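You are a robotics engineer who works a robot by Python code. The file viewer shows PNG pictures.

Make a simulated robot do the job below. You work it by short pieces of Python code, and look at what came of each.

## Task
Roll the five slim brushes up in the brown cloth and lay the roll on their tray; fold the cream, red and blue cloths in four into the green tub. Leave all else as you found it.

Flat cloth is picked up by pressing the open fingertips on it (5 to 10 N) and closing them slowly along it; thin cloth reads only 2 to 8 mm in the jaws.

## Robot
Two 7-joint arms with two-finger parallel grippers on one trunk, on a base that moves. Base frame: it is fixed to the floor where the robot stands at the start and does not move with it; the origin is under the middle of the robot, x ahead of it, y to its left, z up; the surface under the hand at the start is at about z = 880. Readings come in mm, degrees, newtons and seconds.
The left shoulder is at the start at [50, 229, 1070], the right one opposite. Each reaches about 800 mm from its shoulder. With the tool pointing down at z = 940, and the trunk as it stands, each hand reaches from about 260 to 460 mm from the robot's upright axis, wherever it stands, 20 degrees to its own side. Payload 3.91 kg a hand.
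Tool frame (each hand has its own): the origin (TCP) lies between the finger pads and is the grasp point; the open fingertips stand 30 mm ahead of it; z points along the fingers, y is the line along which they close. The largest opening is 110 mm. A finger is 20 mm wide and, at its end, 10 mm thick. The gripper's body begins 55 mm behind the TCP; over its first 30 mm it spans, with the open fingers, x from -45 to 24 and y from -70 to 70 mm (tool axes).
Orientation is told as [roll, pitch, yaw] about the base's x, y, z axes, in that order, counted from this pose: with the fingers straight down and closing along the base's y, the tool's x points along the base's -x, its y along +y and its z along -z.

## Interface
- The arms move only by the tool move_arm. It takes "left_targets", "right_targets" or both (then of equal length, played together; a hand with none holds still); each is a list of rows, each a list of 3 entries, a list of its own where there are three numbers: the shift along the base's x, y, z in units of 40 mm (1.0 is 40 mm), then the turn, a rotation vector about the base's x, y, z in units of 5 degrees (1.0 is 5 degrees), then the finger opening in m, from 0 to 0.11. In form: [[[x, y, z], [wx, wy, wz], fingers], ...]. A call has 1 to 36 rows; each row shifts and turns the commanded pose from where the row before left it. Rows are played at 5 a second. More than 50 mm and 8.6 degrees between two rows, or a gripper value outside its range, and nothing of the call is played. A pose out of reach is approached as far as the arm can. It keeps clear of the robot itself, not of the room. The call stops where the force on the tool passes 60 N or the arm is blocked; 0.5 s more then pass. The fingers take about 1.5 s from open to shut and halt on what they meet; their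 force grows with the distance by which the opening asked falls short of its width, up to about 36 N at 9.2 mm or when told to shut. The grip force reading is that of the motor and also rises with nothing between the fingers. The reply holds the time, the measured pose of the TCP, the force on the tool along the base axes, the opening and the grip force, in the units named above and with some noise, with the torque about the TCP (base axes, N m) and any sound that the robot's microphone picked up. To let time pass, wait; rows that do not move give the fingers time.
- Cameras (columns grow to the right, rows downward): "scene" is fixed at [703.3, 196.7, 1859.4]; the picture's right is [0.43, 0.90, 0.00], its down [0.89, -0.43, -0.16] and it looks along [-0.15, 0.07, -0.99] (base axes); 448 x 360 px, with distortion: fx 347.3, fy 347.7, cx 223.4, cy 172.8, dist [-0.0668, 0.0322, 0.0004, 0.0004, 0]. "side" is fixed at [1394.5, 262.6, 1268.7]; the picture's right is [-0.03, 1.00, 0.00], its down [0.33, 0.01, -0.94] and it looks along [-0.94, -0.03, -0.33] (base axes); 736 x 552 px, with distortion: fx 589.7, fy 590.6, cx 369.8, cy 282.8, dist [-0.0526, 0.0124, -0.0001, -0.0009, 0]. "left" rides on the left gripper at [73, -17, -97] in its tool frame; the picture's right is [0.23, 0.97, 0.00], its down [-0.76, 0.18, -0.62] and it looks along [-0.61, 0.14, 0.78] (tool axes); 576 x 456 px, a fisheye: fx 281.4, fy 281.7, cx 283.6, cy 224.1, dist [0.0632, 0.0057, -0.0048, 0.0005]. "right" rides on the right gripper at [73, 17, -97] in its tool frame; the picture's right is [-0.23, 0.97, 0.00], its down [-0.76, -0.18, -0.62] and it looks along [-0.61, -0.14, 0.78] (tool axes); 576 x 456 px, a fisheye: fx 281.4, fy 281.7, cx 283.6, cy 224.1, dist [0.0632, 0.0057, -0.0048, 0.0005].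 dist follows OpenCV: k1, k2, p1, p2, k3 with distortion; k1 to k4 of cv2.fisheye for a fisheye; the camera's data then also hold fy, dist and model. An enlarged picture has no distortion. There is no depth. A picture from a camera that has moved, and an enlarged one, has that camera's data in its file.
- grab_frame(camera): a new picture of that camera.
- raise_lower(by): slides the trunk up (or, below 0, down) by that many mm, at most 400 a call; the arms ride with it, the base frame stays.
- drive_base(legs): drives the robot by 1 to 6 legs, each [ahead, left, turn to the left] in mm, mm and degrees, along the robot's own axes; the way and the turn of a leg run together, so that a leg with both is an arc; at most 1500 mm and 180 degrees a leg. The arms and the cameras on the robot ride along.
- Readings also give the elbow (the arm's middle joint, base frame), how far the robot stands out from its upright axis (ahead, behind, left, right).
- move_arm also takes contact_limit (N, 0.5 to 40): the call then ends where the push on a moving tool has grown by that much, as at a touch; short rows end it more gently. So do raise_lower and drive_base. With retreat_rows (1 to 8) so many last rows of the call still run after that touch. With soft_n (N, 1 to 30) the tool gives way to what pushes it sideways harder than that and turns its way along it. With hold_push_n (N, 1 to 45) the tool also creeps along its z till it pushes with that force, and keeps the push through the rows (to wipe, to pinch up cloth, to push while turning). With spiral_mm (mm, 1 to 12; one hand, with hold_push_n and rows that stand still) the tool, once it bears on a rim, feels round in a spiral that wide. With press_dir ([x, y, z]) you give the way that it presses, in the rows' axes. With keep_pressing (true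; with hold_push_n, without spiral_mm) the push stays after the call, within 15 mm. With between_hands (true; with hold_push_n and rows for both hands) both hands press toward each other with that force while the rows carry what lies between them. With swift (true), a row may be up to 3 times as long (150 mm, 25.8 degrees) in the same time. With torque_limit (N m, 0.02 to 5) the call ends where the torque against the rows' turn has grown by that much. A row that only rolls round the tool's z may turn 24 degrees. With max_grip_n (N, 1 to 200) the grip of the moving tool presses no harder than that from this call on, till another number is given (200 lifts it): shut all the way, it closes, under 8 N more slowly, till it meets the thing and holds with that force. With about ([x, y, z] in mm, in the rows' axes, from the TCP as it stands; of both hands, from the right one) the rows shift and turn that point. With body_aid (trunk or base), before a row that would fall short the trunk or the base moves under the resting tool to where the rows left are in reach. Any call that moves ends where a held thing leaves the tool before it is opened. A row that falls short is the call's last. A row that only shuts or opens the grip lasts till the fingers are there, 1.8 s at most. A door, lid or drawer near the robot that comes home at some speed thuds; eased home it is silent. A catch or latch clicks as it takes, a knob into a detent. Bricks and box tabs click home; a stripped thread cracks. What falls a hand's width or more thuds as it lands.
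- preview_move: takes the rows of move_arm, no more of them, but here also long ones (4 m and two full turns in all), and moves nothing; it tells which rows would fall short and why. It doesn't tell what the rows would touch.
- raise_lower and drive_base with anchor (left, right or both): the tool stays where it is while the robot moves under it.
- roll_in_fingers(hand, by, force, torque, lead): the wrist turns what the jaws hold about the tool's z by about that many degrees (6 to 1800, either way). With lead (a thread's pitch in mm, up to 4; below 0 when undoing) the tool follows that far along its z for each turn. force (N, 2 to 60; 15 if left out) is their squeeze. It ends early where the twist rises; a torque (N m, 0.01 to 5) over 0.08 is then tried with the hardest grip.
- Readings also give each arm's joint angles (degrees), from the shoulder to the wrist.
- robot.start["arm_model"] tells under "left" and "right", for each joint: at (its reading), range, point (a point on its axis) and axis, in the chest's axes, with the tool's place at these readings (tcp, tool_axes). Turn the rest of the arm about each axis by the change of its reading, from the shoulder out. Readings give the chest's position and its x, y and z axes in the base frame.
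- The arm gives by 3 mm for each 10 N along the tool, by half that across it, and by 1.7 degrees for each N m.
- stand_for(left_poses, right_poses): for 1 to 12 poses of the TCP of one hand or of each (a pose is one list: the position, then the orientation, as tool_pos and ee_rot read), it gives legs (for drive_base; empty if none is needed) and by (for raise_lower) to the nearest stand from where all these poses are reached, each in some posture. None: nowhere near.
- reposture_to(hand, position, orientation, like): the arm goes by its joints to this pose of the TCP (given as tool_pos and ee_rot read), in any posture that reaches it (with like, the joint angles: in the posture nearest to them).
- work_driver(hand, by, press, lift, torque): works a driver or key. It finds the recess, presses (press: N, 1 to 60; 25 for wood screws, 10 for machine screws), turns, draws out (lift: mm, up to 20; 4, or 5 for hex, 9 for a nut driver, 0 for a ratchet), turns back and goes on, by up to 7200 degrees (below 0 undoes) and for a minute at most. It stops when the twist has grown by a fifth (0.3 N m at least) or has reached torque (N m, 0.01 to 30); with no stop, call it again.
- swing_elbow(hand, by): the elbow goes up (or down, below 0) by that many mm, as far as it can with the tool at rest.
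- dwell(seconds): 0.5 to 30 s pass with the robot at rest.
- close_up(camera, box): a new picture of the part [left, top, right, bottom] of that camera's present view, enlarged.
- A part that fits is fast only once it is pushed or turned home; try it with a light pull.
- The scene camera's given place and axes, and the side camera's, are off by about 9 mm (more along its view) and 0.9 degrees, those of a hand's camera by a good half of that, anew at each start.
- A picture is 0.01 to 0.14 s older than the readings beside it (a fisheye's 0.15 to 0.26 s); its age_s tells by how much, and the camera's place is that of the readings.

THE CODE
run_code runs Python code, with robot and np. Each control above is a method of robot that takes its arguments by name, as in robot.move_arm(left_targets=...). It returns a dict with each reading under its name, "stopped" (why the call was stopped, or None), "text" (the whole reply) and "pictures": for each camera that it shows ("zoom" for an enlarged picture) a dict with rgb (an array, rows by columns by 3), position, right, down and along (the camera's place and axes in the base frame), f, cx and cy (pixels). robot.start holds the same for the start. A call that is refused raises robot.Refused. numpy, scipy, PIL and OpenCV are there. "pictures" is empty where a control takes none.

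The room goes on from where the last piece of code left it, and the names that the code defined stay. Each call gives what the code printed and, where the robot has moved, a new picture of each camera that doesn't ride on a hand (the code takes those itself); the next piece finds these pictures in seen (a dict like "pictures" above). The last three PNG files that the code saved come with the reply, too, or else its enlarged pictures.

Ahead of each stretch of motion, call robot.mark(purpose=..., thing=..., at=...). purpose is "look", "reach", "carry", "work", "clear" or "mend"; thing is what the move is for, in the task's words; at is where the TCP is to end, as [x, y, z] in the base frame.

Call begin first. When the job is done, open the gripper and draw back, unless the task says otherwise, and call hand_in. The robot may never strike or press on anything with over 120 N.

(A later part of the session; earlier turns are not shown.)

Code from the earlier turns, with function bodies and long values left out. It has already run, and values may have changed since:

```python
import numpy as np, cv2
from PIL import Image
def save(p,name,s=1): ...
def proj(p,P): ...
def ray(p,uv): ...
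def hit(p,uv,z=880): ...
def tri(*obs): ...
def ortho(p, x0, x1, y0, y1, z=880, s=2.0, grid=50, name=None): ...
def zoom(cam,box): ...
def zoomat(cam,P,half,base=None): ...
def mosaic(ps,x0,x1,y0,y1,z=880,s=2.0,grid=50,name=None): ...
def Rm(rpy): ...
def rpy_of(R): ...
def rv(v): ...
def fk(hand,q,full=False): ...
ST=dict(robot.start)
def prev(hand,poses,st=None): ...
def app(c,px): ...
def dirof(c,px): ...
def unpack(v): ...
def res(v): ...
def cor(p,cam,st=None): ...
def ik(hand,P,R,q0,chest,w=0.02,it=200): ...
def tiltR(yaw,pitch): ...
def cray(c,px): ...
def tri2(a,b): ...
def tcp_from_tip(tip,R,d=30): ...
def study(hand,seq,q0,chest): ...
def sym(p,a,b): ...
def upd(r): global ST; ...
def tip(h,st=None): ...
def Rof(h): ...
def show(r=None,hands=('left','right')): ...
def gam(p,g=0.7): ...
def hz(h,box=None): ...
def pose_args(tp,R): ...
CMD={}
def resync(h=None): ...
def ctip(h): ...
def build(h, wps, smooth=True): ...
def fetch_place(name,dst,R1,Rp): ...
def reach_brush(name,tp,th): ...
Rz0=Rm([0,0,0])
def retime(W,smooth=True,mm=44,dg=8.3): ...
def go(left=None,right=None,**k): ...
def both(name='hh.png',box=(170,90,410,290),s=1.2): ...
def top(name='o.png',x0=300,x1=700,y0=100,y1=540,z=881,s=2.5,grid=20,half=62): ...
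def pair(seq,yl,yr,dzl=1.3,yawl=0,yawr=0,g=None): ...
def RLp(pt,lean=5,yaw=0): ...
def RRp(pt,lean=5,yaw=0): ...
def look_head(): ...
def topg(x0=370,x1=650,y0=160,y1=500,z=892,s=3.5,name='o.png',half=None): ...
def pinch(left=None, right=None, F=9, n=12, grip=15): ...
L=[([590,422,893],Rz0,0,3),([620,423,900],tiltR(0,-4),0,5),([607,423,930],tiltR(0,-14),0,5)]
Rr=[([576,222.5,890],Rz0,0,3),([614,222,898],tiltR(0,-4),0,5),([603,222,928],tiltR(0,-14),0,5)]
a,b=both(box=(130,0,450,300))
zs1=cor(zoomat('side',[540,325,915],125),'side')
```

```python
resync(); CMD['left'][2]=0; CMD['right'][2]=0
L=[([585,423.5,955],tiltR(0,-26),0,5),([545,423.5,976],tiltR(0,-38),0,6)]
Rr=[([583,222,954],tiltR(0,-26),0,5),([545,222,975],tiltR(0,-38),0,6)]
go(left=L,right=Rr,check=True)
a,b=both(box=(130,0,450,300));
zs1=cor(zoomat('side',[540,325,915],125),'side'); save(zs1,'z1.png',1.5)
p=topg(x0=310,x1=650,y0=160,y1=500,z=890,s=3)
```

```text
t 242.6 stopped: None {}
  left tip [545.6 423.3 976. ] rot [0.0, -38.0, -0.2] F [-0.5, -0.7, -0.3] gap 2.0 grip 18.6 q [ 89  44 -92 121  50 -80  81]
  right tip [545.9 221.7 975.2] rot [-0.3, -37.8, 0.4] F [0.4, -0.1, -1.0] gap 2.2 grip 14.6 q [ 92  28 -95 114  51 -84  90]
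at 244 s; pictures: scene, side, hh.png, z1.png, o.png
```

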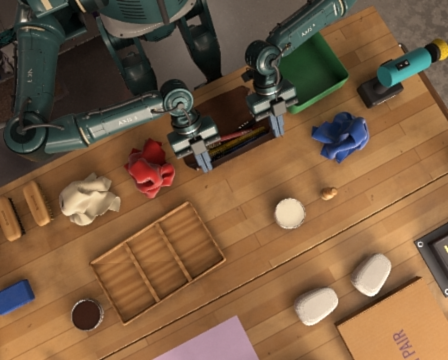

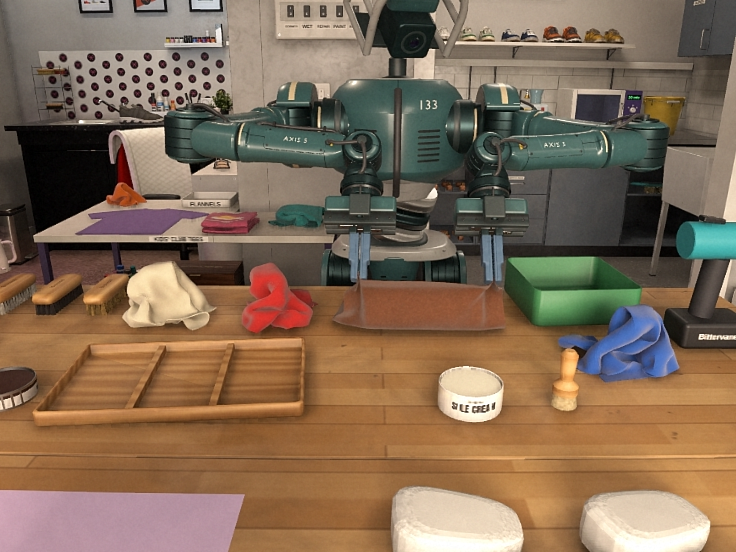

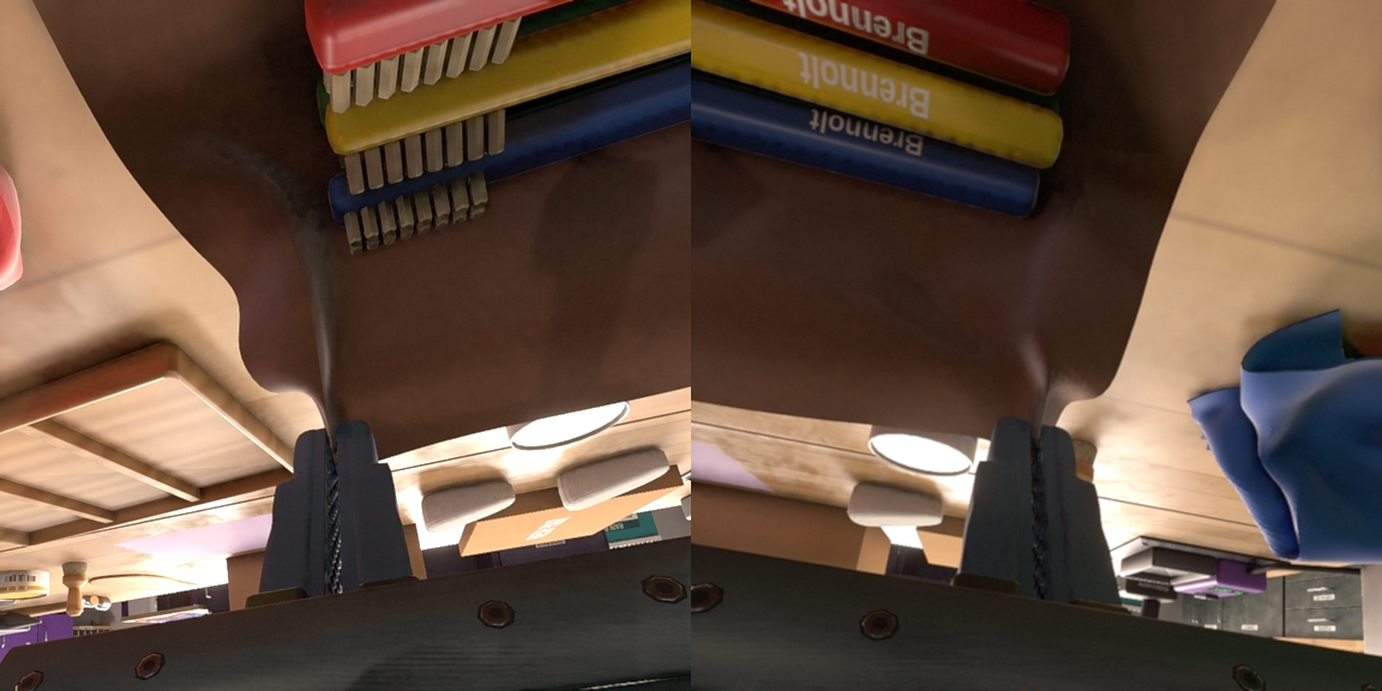

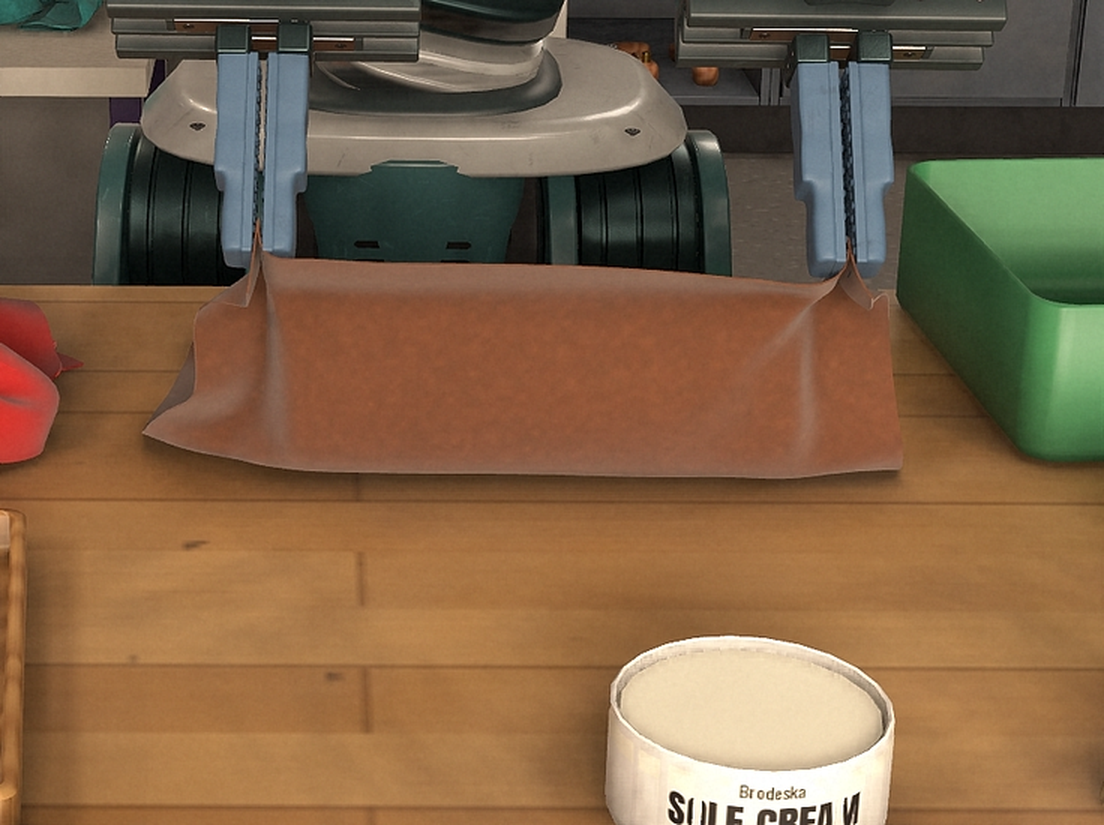

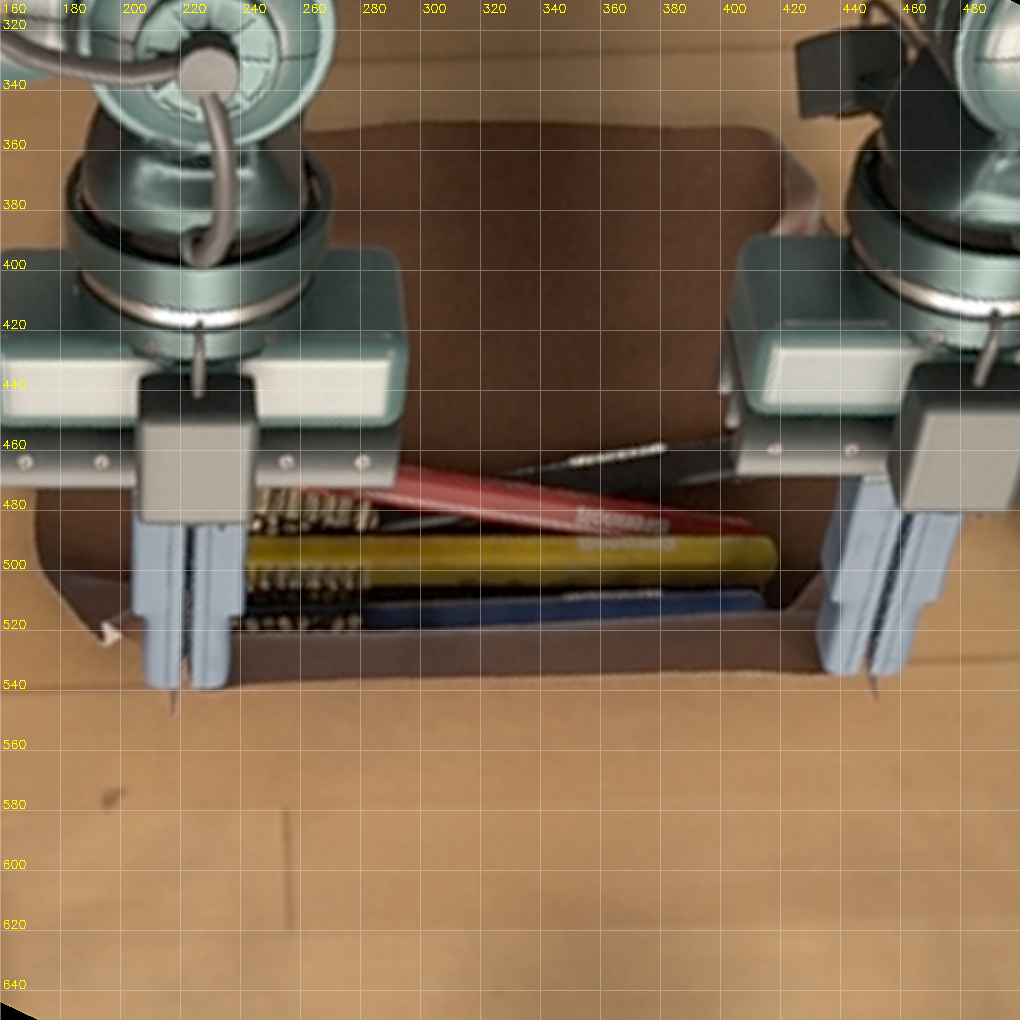

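```python
resync(); CMD['left'][2]=0; CMD['right'][2]=0
L=[([508,423.5,966],tiltR(0,-45),0,4),([470,423.5,932],tiltR(0,-50),0,6)]
Rr=[([508,222,966],tiltR(0,-45),0,4),([471,222,934],tiltR(0,-50),0,6)]
go(left=L,right=Rr,check=True)
zs1=cor(zoomat('side',[500,325,915],115),'side'); save(zs1,'z1.png',1.5)
a,b=both(box=(110,0,470,320));
p=topg(x0=310,x1=650,y0=160,y1=500,z=890,s=3)
```

```text
t 248.2 stopped: None {}
  left tip [469.3 423.4 932.2] rot [0.0, -49.9, 0.1] F [-0.5, -1.0, 0.1] gap 2.0 grip 19.4 q [  78   47 -102  140   19  -89   99]
  right tip [470.2 221.6 934.3] rot [0.3, -50.2, -0.3] F [0.4, -0.2, -0.1] gap 2.2 grip 14.4 q [  85   25 -106  131   27  -97  110]
at 250 s; pictures: scene, side, z1.png, hh.png, o.png
```

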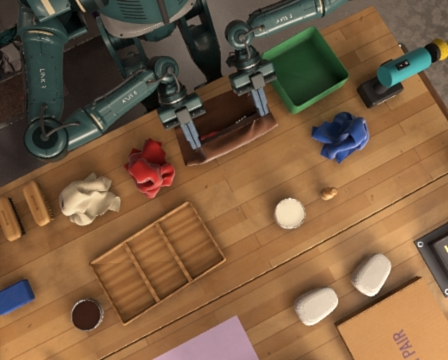

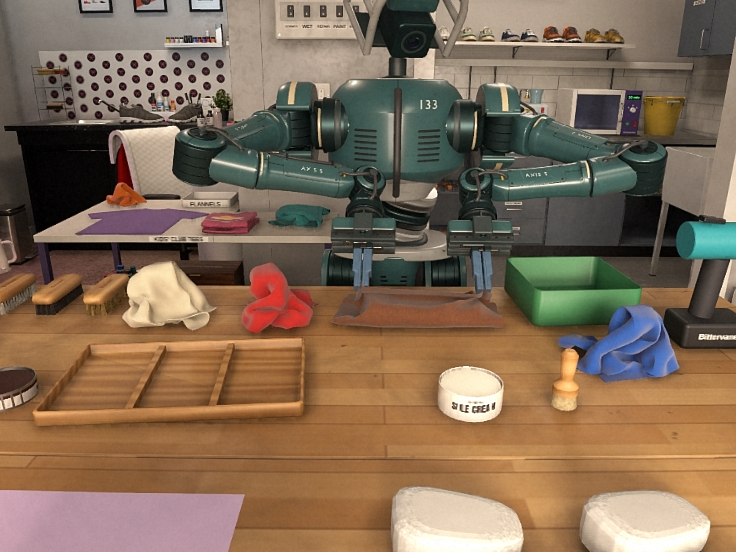

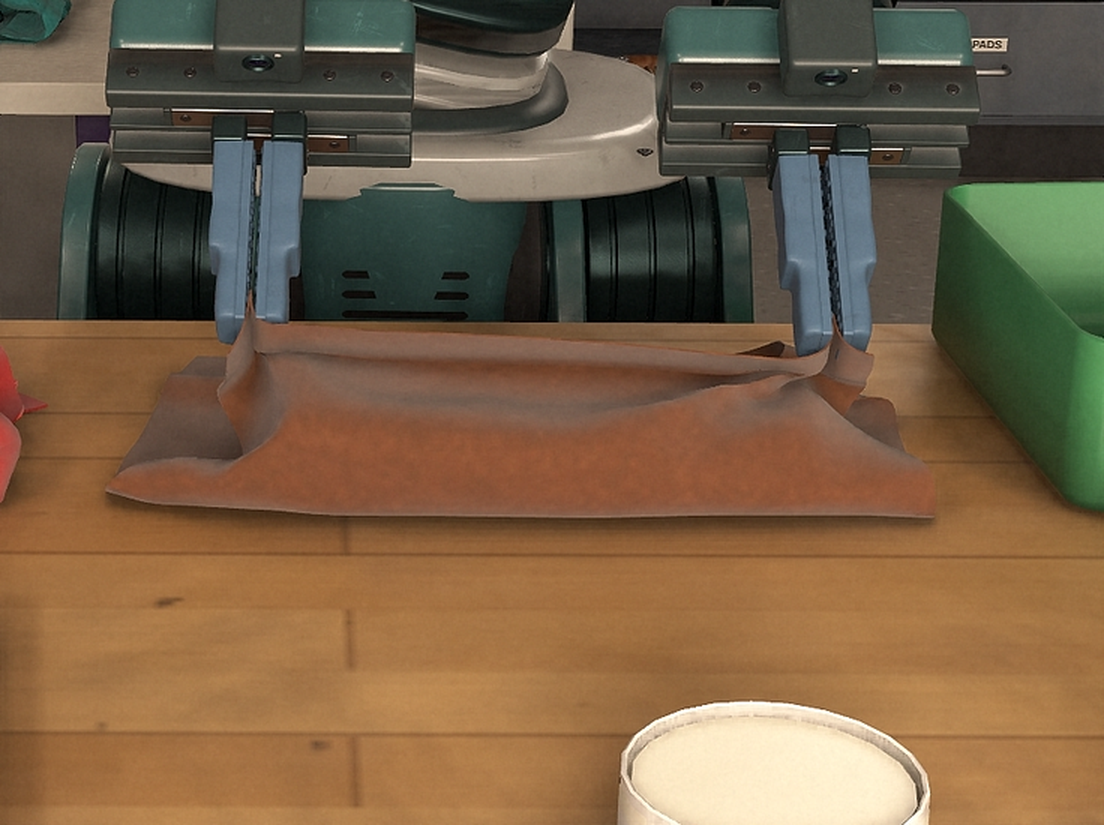

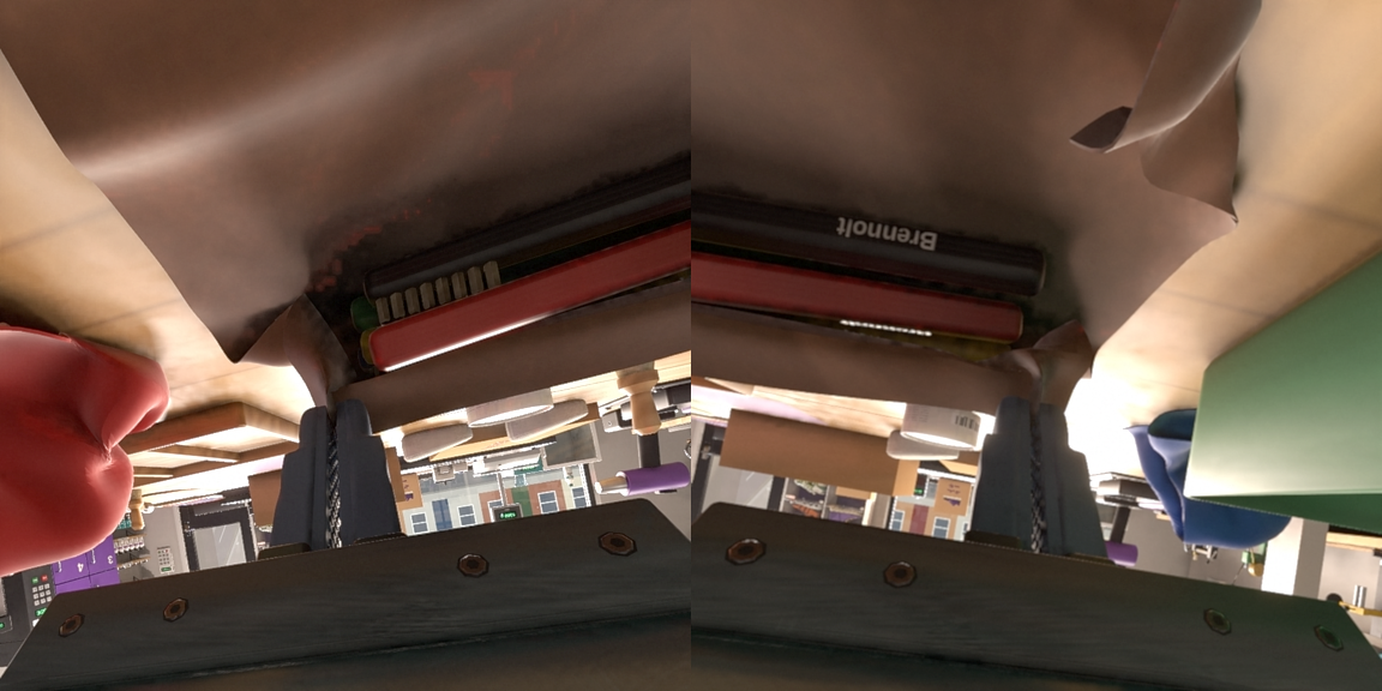

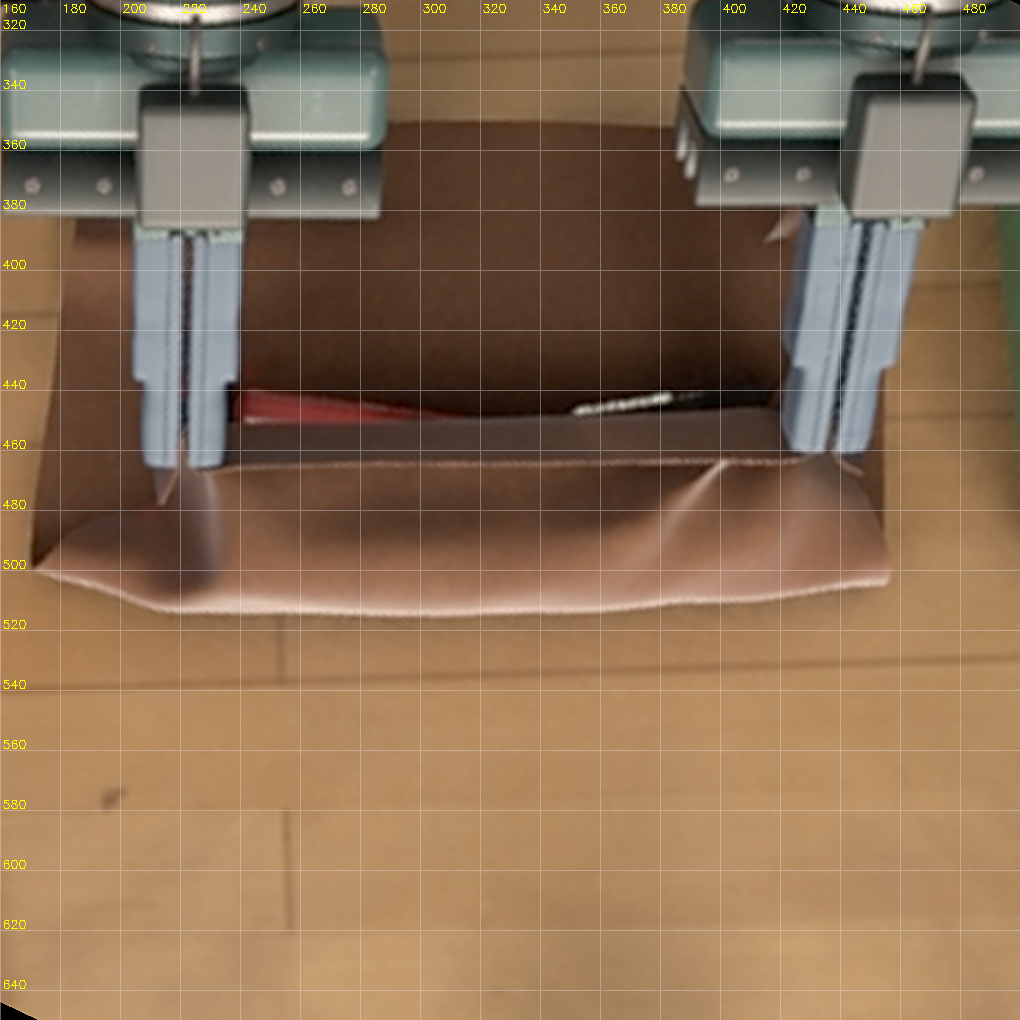

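```python
resync(); CMD['left'][2]=0; CMD['right'][2]=0
robot.mark(purpose='reach',thing='brown cloth, near corners',at=[362,310,965])
L=[([467,423.5,928],None,0,1),(None,None,24,2),([440,422,965],tiltR(0,-38),34,4),([365,400,945],tiltR(0,0),42,6)]
Rr=[([468,222,931],None,0,1),(None,None,24,2),([440,222,965],tiltR(0,-38),34,4),([362,222,935],tiltR(0,0),42,6)]
go(left=L,right=Rr,check=True)
zs1=cor(zoomat('side',[480,325,915],115),'side'); save(zs1,'z1.png',1.5)
a,b=both(box=(130,60,450,330));
p=topg(x0=310,x1=600,y0=150,y1=500,z=885,s=3.5)
```

```text
t 258.2 stopped: None {}
  left tip [365.6 400.3 945.4] rot [0.1, -0.2, 0.1] F [-0.6, 0.0, 0.3] gap 42.2 grip 0.1 q [ 86  41 -86 129  88 -93  88]
  right tip [361.6 222.5 934.5] rot [0.2, -0.3, 0.1] F [-0.1, -0.3, -0.3] gap 41.0 grip 0.0 q [ 83  28 -86 124  85 -94  95]
at 258 s; pictures: scene, side, z1.png, hh.png, o.png
```

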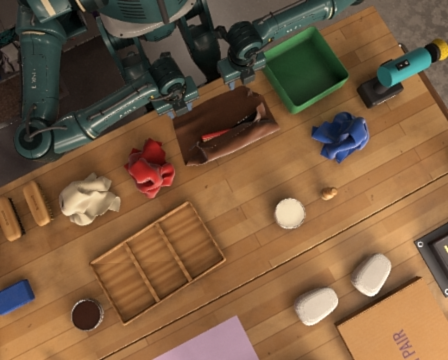

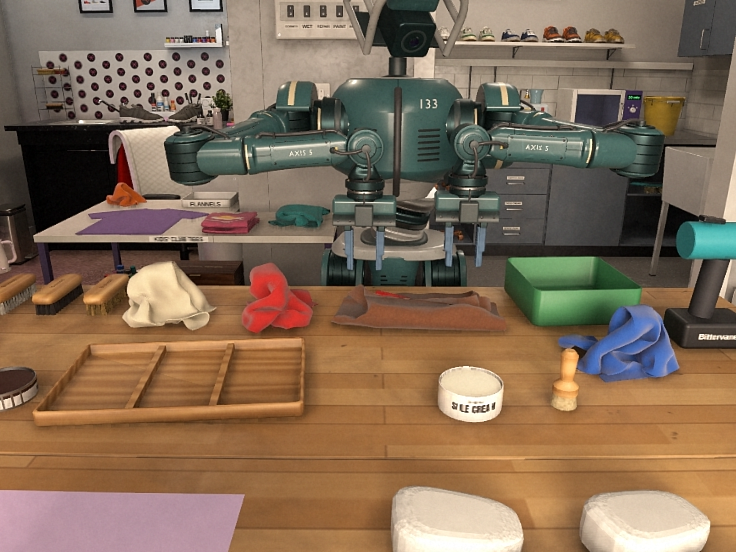

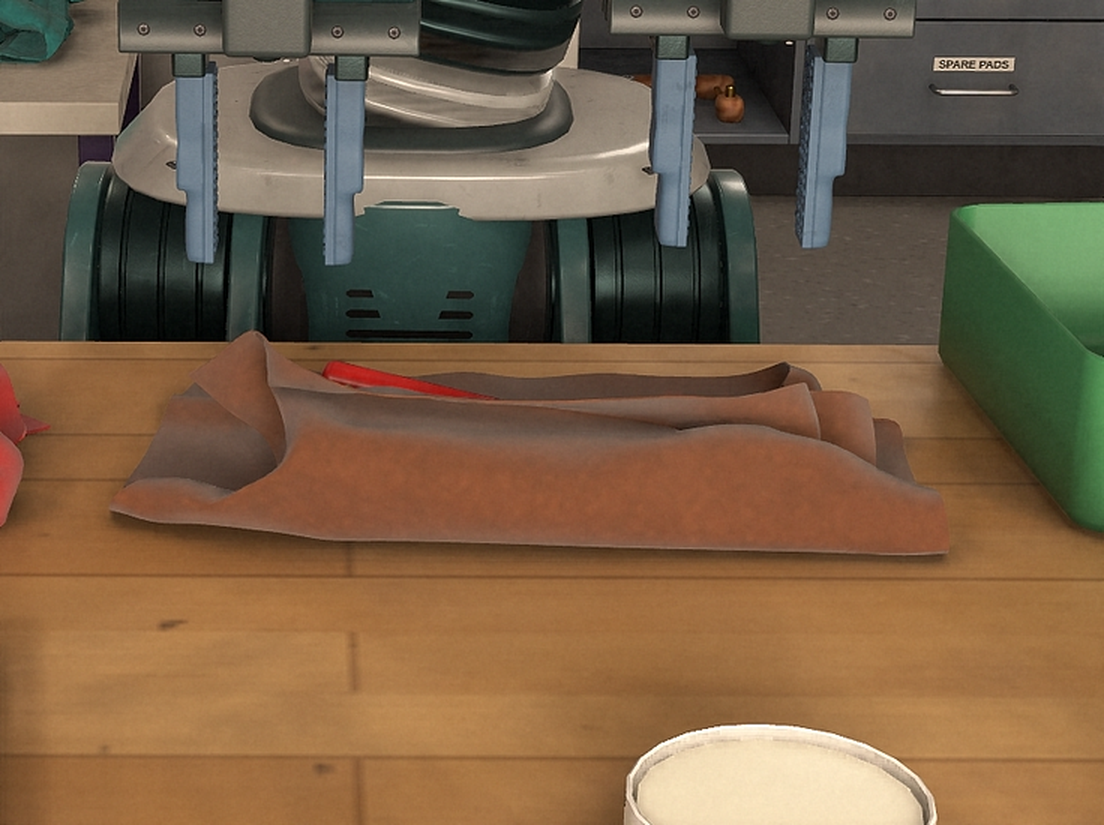

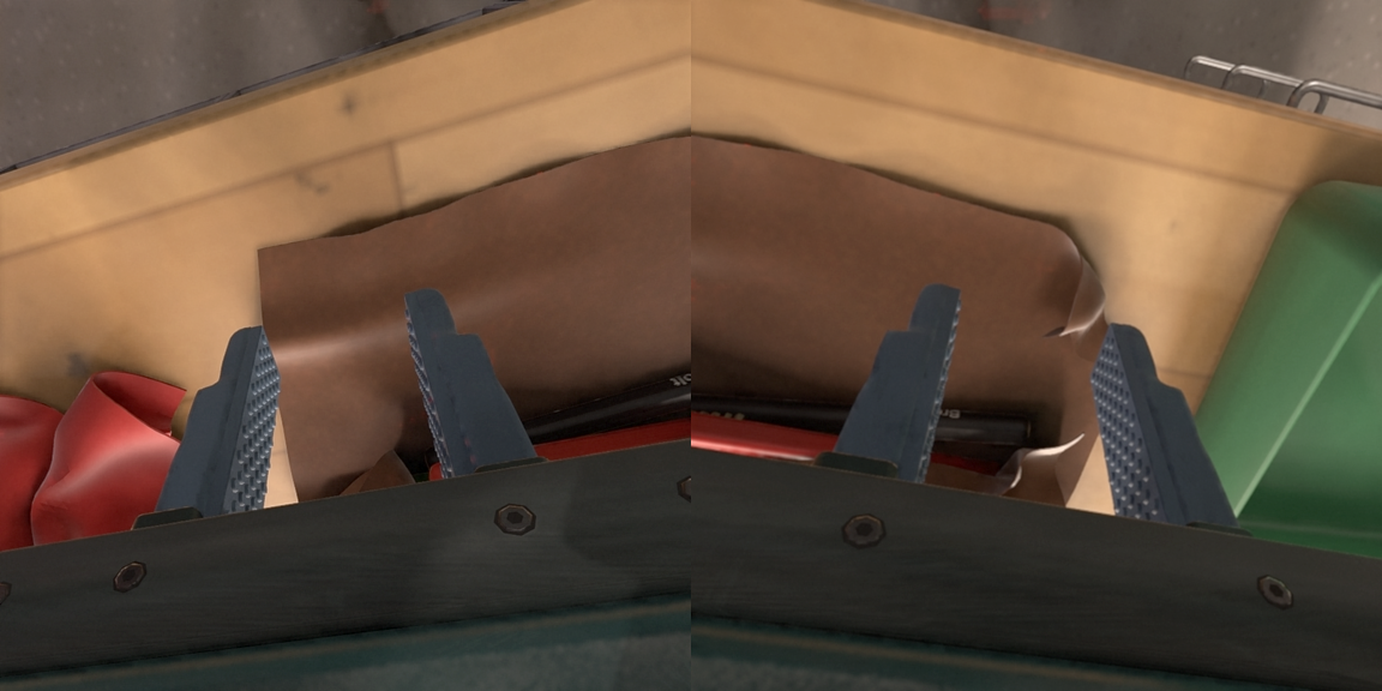

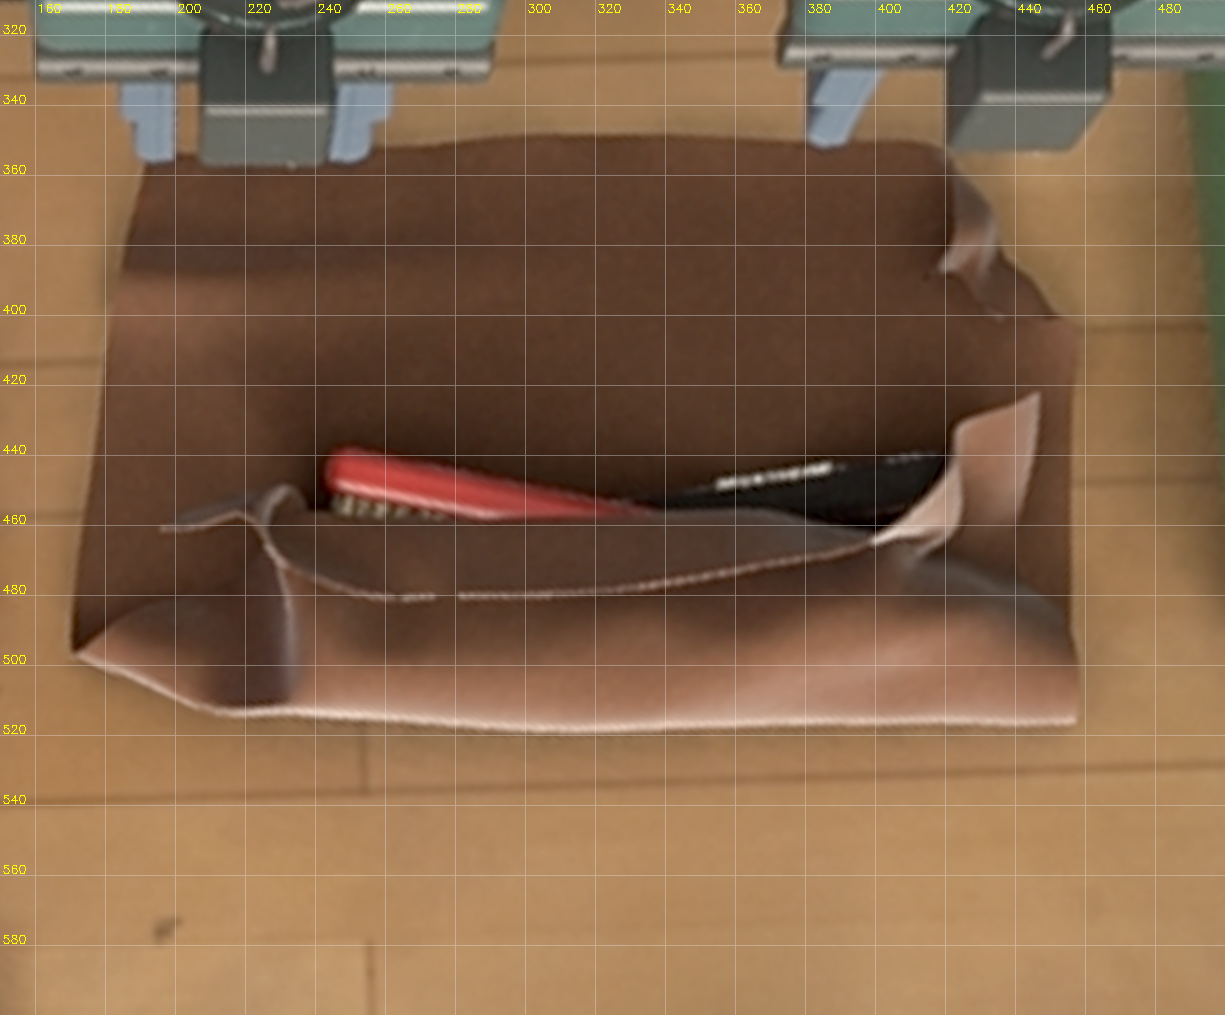

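```python
def at_app(p,x,y,z): return (p,proj(p,[x,y,z])[0])
def tri_line(p,x,y,z,q,rowfun):
    # point on scene ray through (x,y,z) whose row in picture q equals rowfun
    o=p['position']; d=np.array([x,y,z])-o
    for zz in np.arange(880,990,0.5):
        P=o+d*(zz-o[2])/d[2]; uv=proj(q,P)[0]
        if uv[1]<=rowfun: return P,uv
print(tri_line(p,480.5,300,885,zs1,400/1.5),tri_line(p,472,370,885,zs1,398/1.5))
print('hump',tri_line(p,498,300,885,zs1,432/1.5),tri_line(p,490,380,885,zs1,428/1.5))
print('red head',tri_line(p,441,247,885,zs1,363/1.5))
z=cor(zoomat('side',[480,310,915],62),'side'); Image.fromarray(gam(z,0.7)).resize((1472,1100),Image.LANCZOS).save('z1.png')
a=mosaic([hz('right',[120,40,440,300])],320,460,150,300,z=881,s=5,grid=10)
b=mosaic([hz('left',[130,40,450,300])],320,460,340,490,z=882,s=5,grid=10)
Image.fromarray(np.hstack([a,b])).save('o2.png')
```

```text
(array([489.7, 295.6, 925.5]), array([315.5, 266.6])) (array([481.3, 362.8, 924.5]), array([444.9, 264.7]))
hump (array([505.3, 296.2, 920. ]), array([317.1, 287.8])) (array([497.6, 373.3, 920. ]), array([467.8, 284.7]))
red head (array([451.5, 244.9, 924. ]), array([218.9, 242. ]))
at 258 s; pictures: z1.png, o2.png
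```

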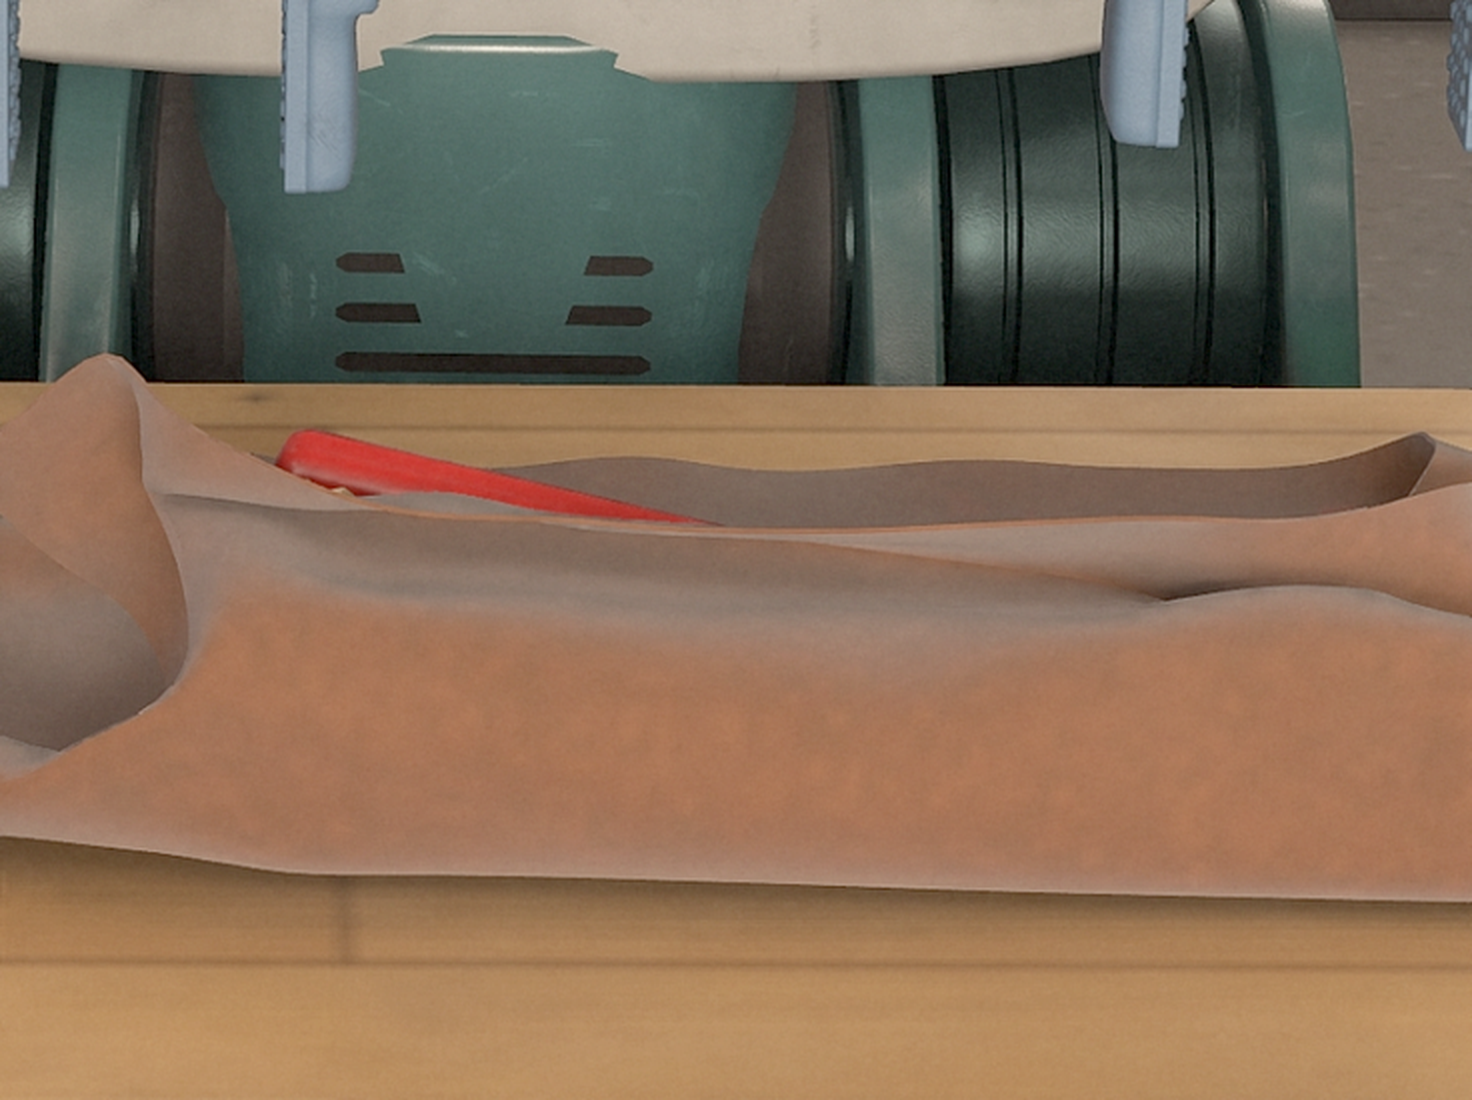

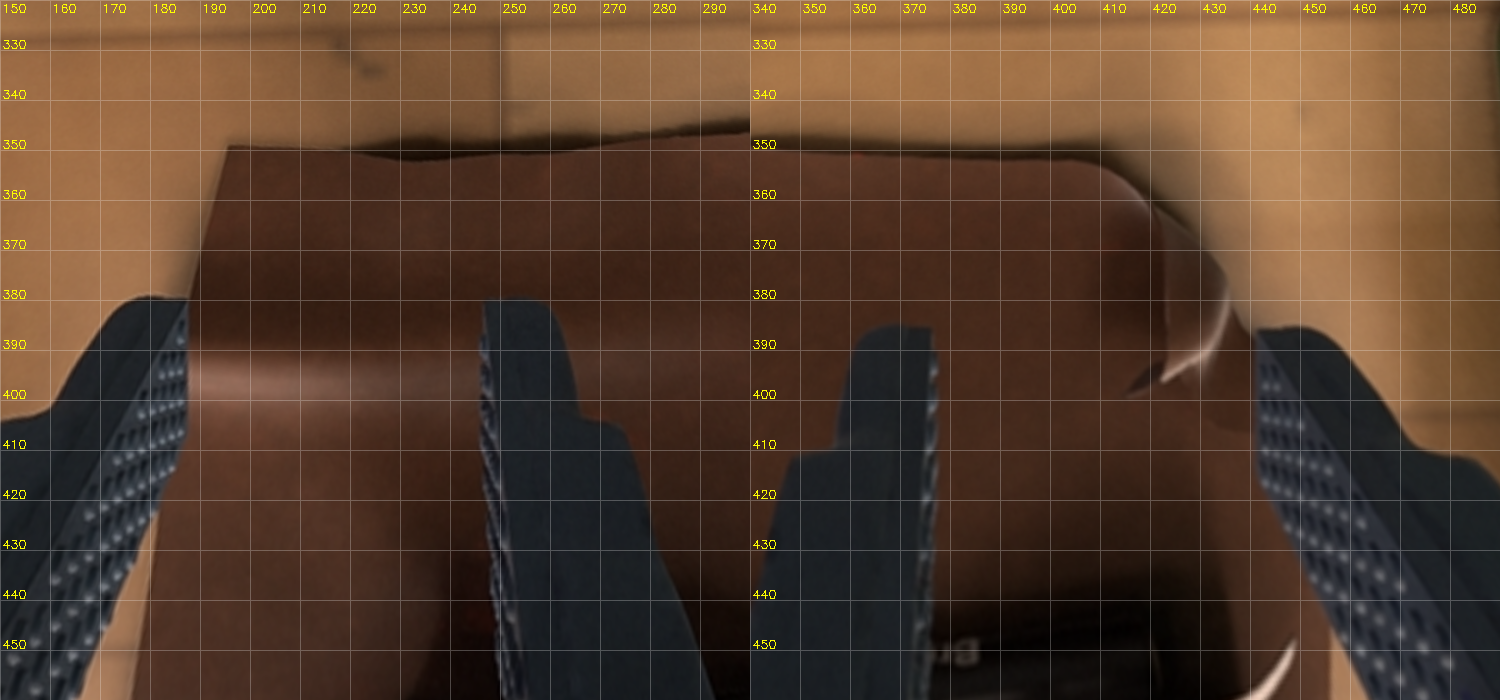

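```python
resync(); CMD['left'][2]=42; CMD['right'][2]=42
robot.mark(purpose='work',thing='stroke the hem of the brown cloth over the brushes',at=[440,362,948])
L=[([470,372,950],Rz0,100,4),([514,362,936],Rz0,100,3),([510,362,918],Rz0,100,2),([470,362,919],Rz0,100,4),([436,364,916],Rz0,100,4),([410,380,945],Rm([0,0,-30]),60,4),([378,394,925],RLp(0,0),36,8)]
Rr=[([362,215,938],Rm([0,0,20]),40,4),([364,210,938],Rm([0,0,38]),38,3),([366,208,936],Rm([0,0,50]),36,2),([370,207,934],Rm([0,0,72]),36,4),([373,207,930],Rm([0,0,86]),36,4),([375,207,925],RRp(0,0),36,4),([375,207,920],RRp(0,0),36,8)]
go(left=L,right=Rr,check=True)
zs1=cor(zoomat('side',[480,325,915],115),'side'); save(zs1,'z1.png',1.5)
a,b=both(box=(130,60,450,330));
p=topg(x0=310,x1=600,y0=150,y1=500,z=900,s=3.5)
```

```text
t 264.7 stopped: None {}
  left tip [378.2 394.6 924.6] rot [-0.1, 0.1, -90.0] F [-0.8, 0.4, 0.5] gap 35.9 grip 0.1 q [ 84  40 -89 126  85 -90  -4]
  right tip [375.7 206.8 920.3] rot [-0.1, 0.2, 89.8] F [0.2, -0.1, -0.2] gap 35.0 grip 0.0 q [ 83  31 -89 122  84 -91   1]
at 265 s; pictures: scene, side, z1.png, hh.png, o.png
```

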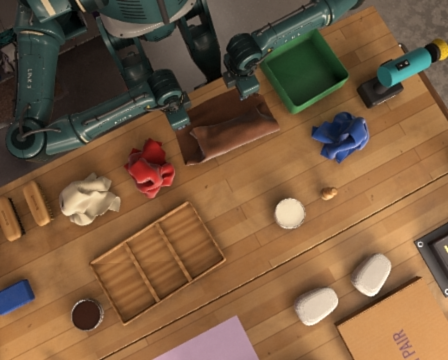

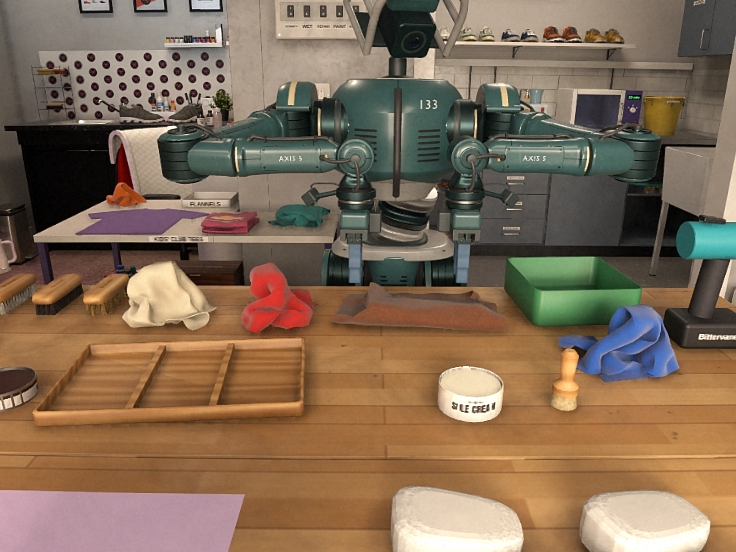

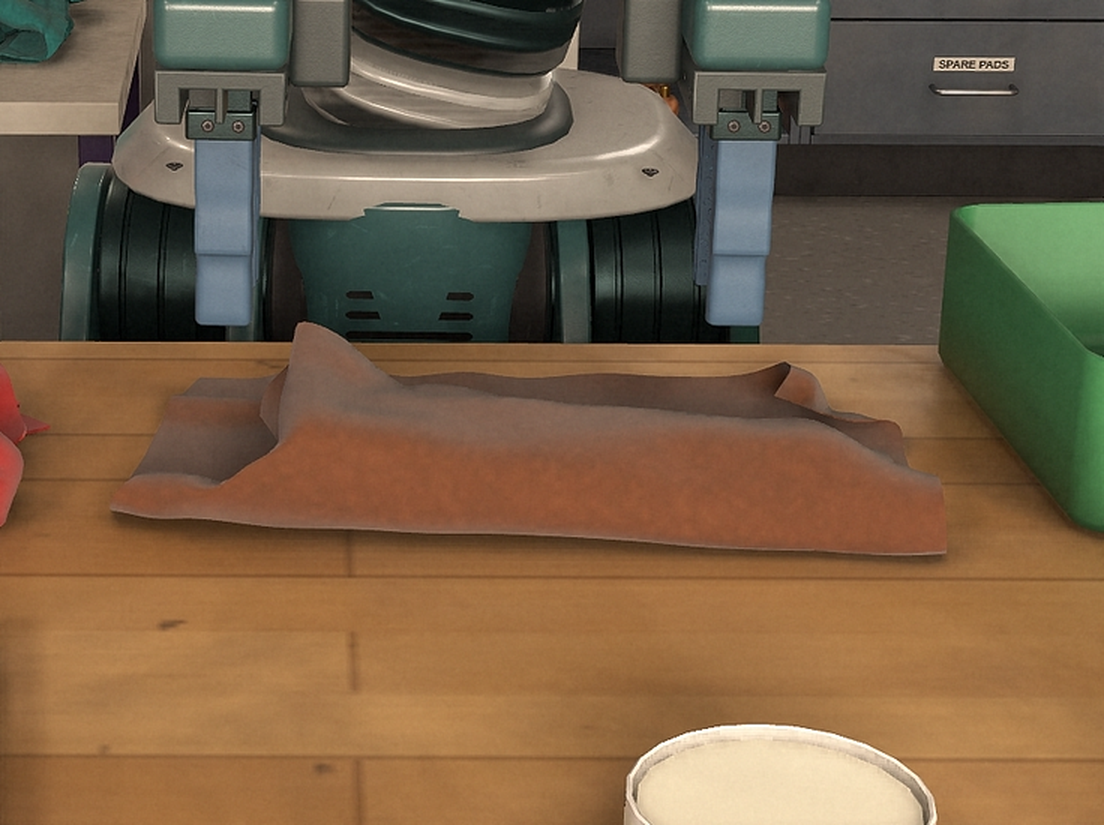

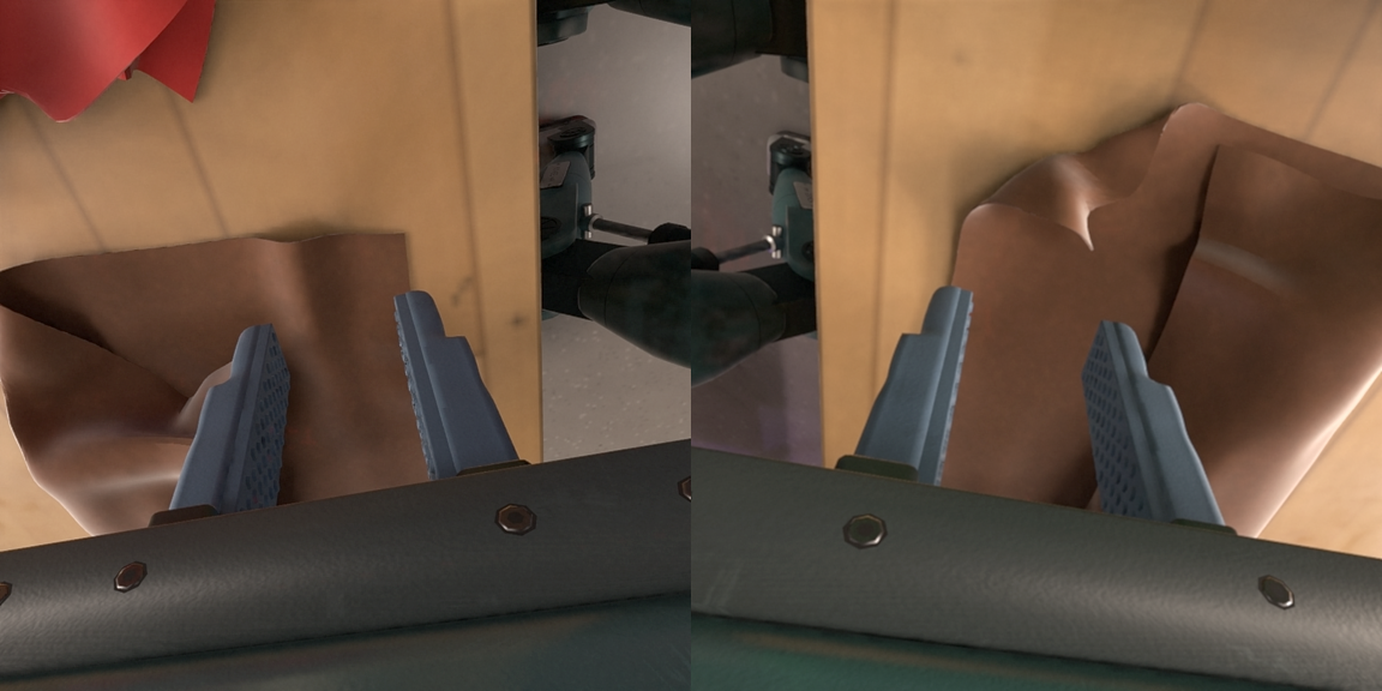

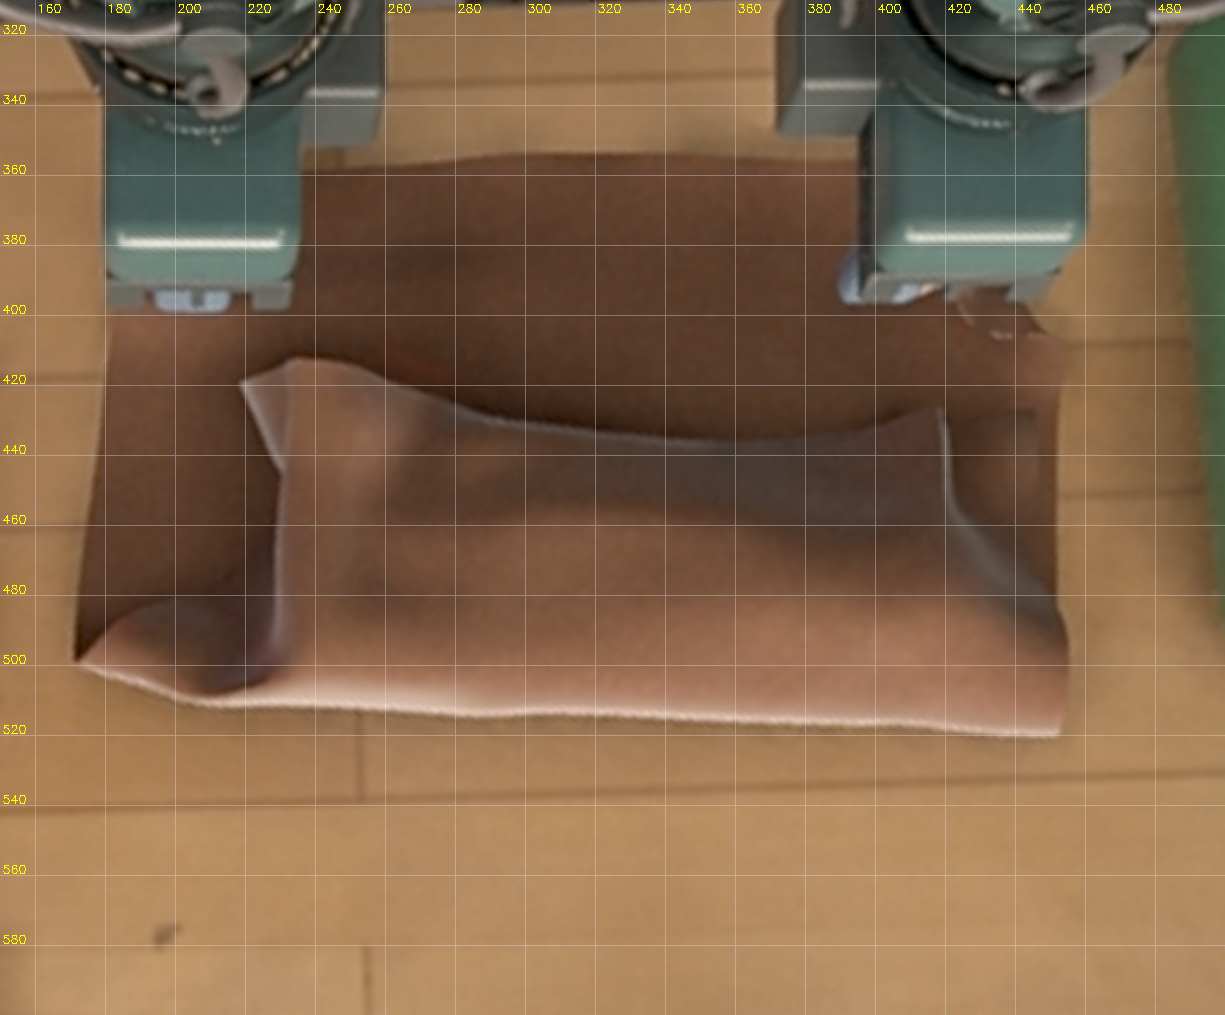

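```python
robot.mark(purpose='work',thing='brown cloth, pinch the near edge',at=[388,300,911])
pinch(left=((378,393),RLp(0,0),37,(12,0)),right=((376,206),RRp(0,0),37,(12,0)))
a,b=both(box=(170,90,410,310));
```

```text
t 269.9 stopped: None {}
  left tip [388.  391.6 882. ] rot [0.2, -0.1, -89.8] F [-2.0, -0.1, 6.6] gap 1.9 grip 36.3 q [ 80  39 -92 122  78 -87  -6]
  right tip [386.7 206.2 880.5] rot [0.0, 0.0, 90.3] F [-2.2, -0.9, 11.3] gap 2.0 grip 35.9 q [ 79  31 -92 119  78 -88  -2]
at 270 s; pictures: scene, side, hh.png
```

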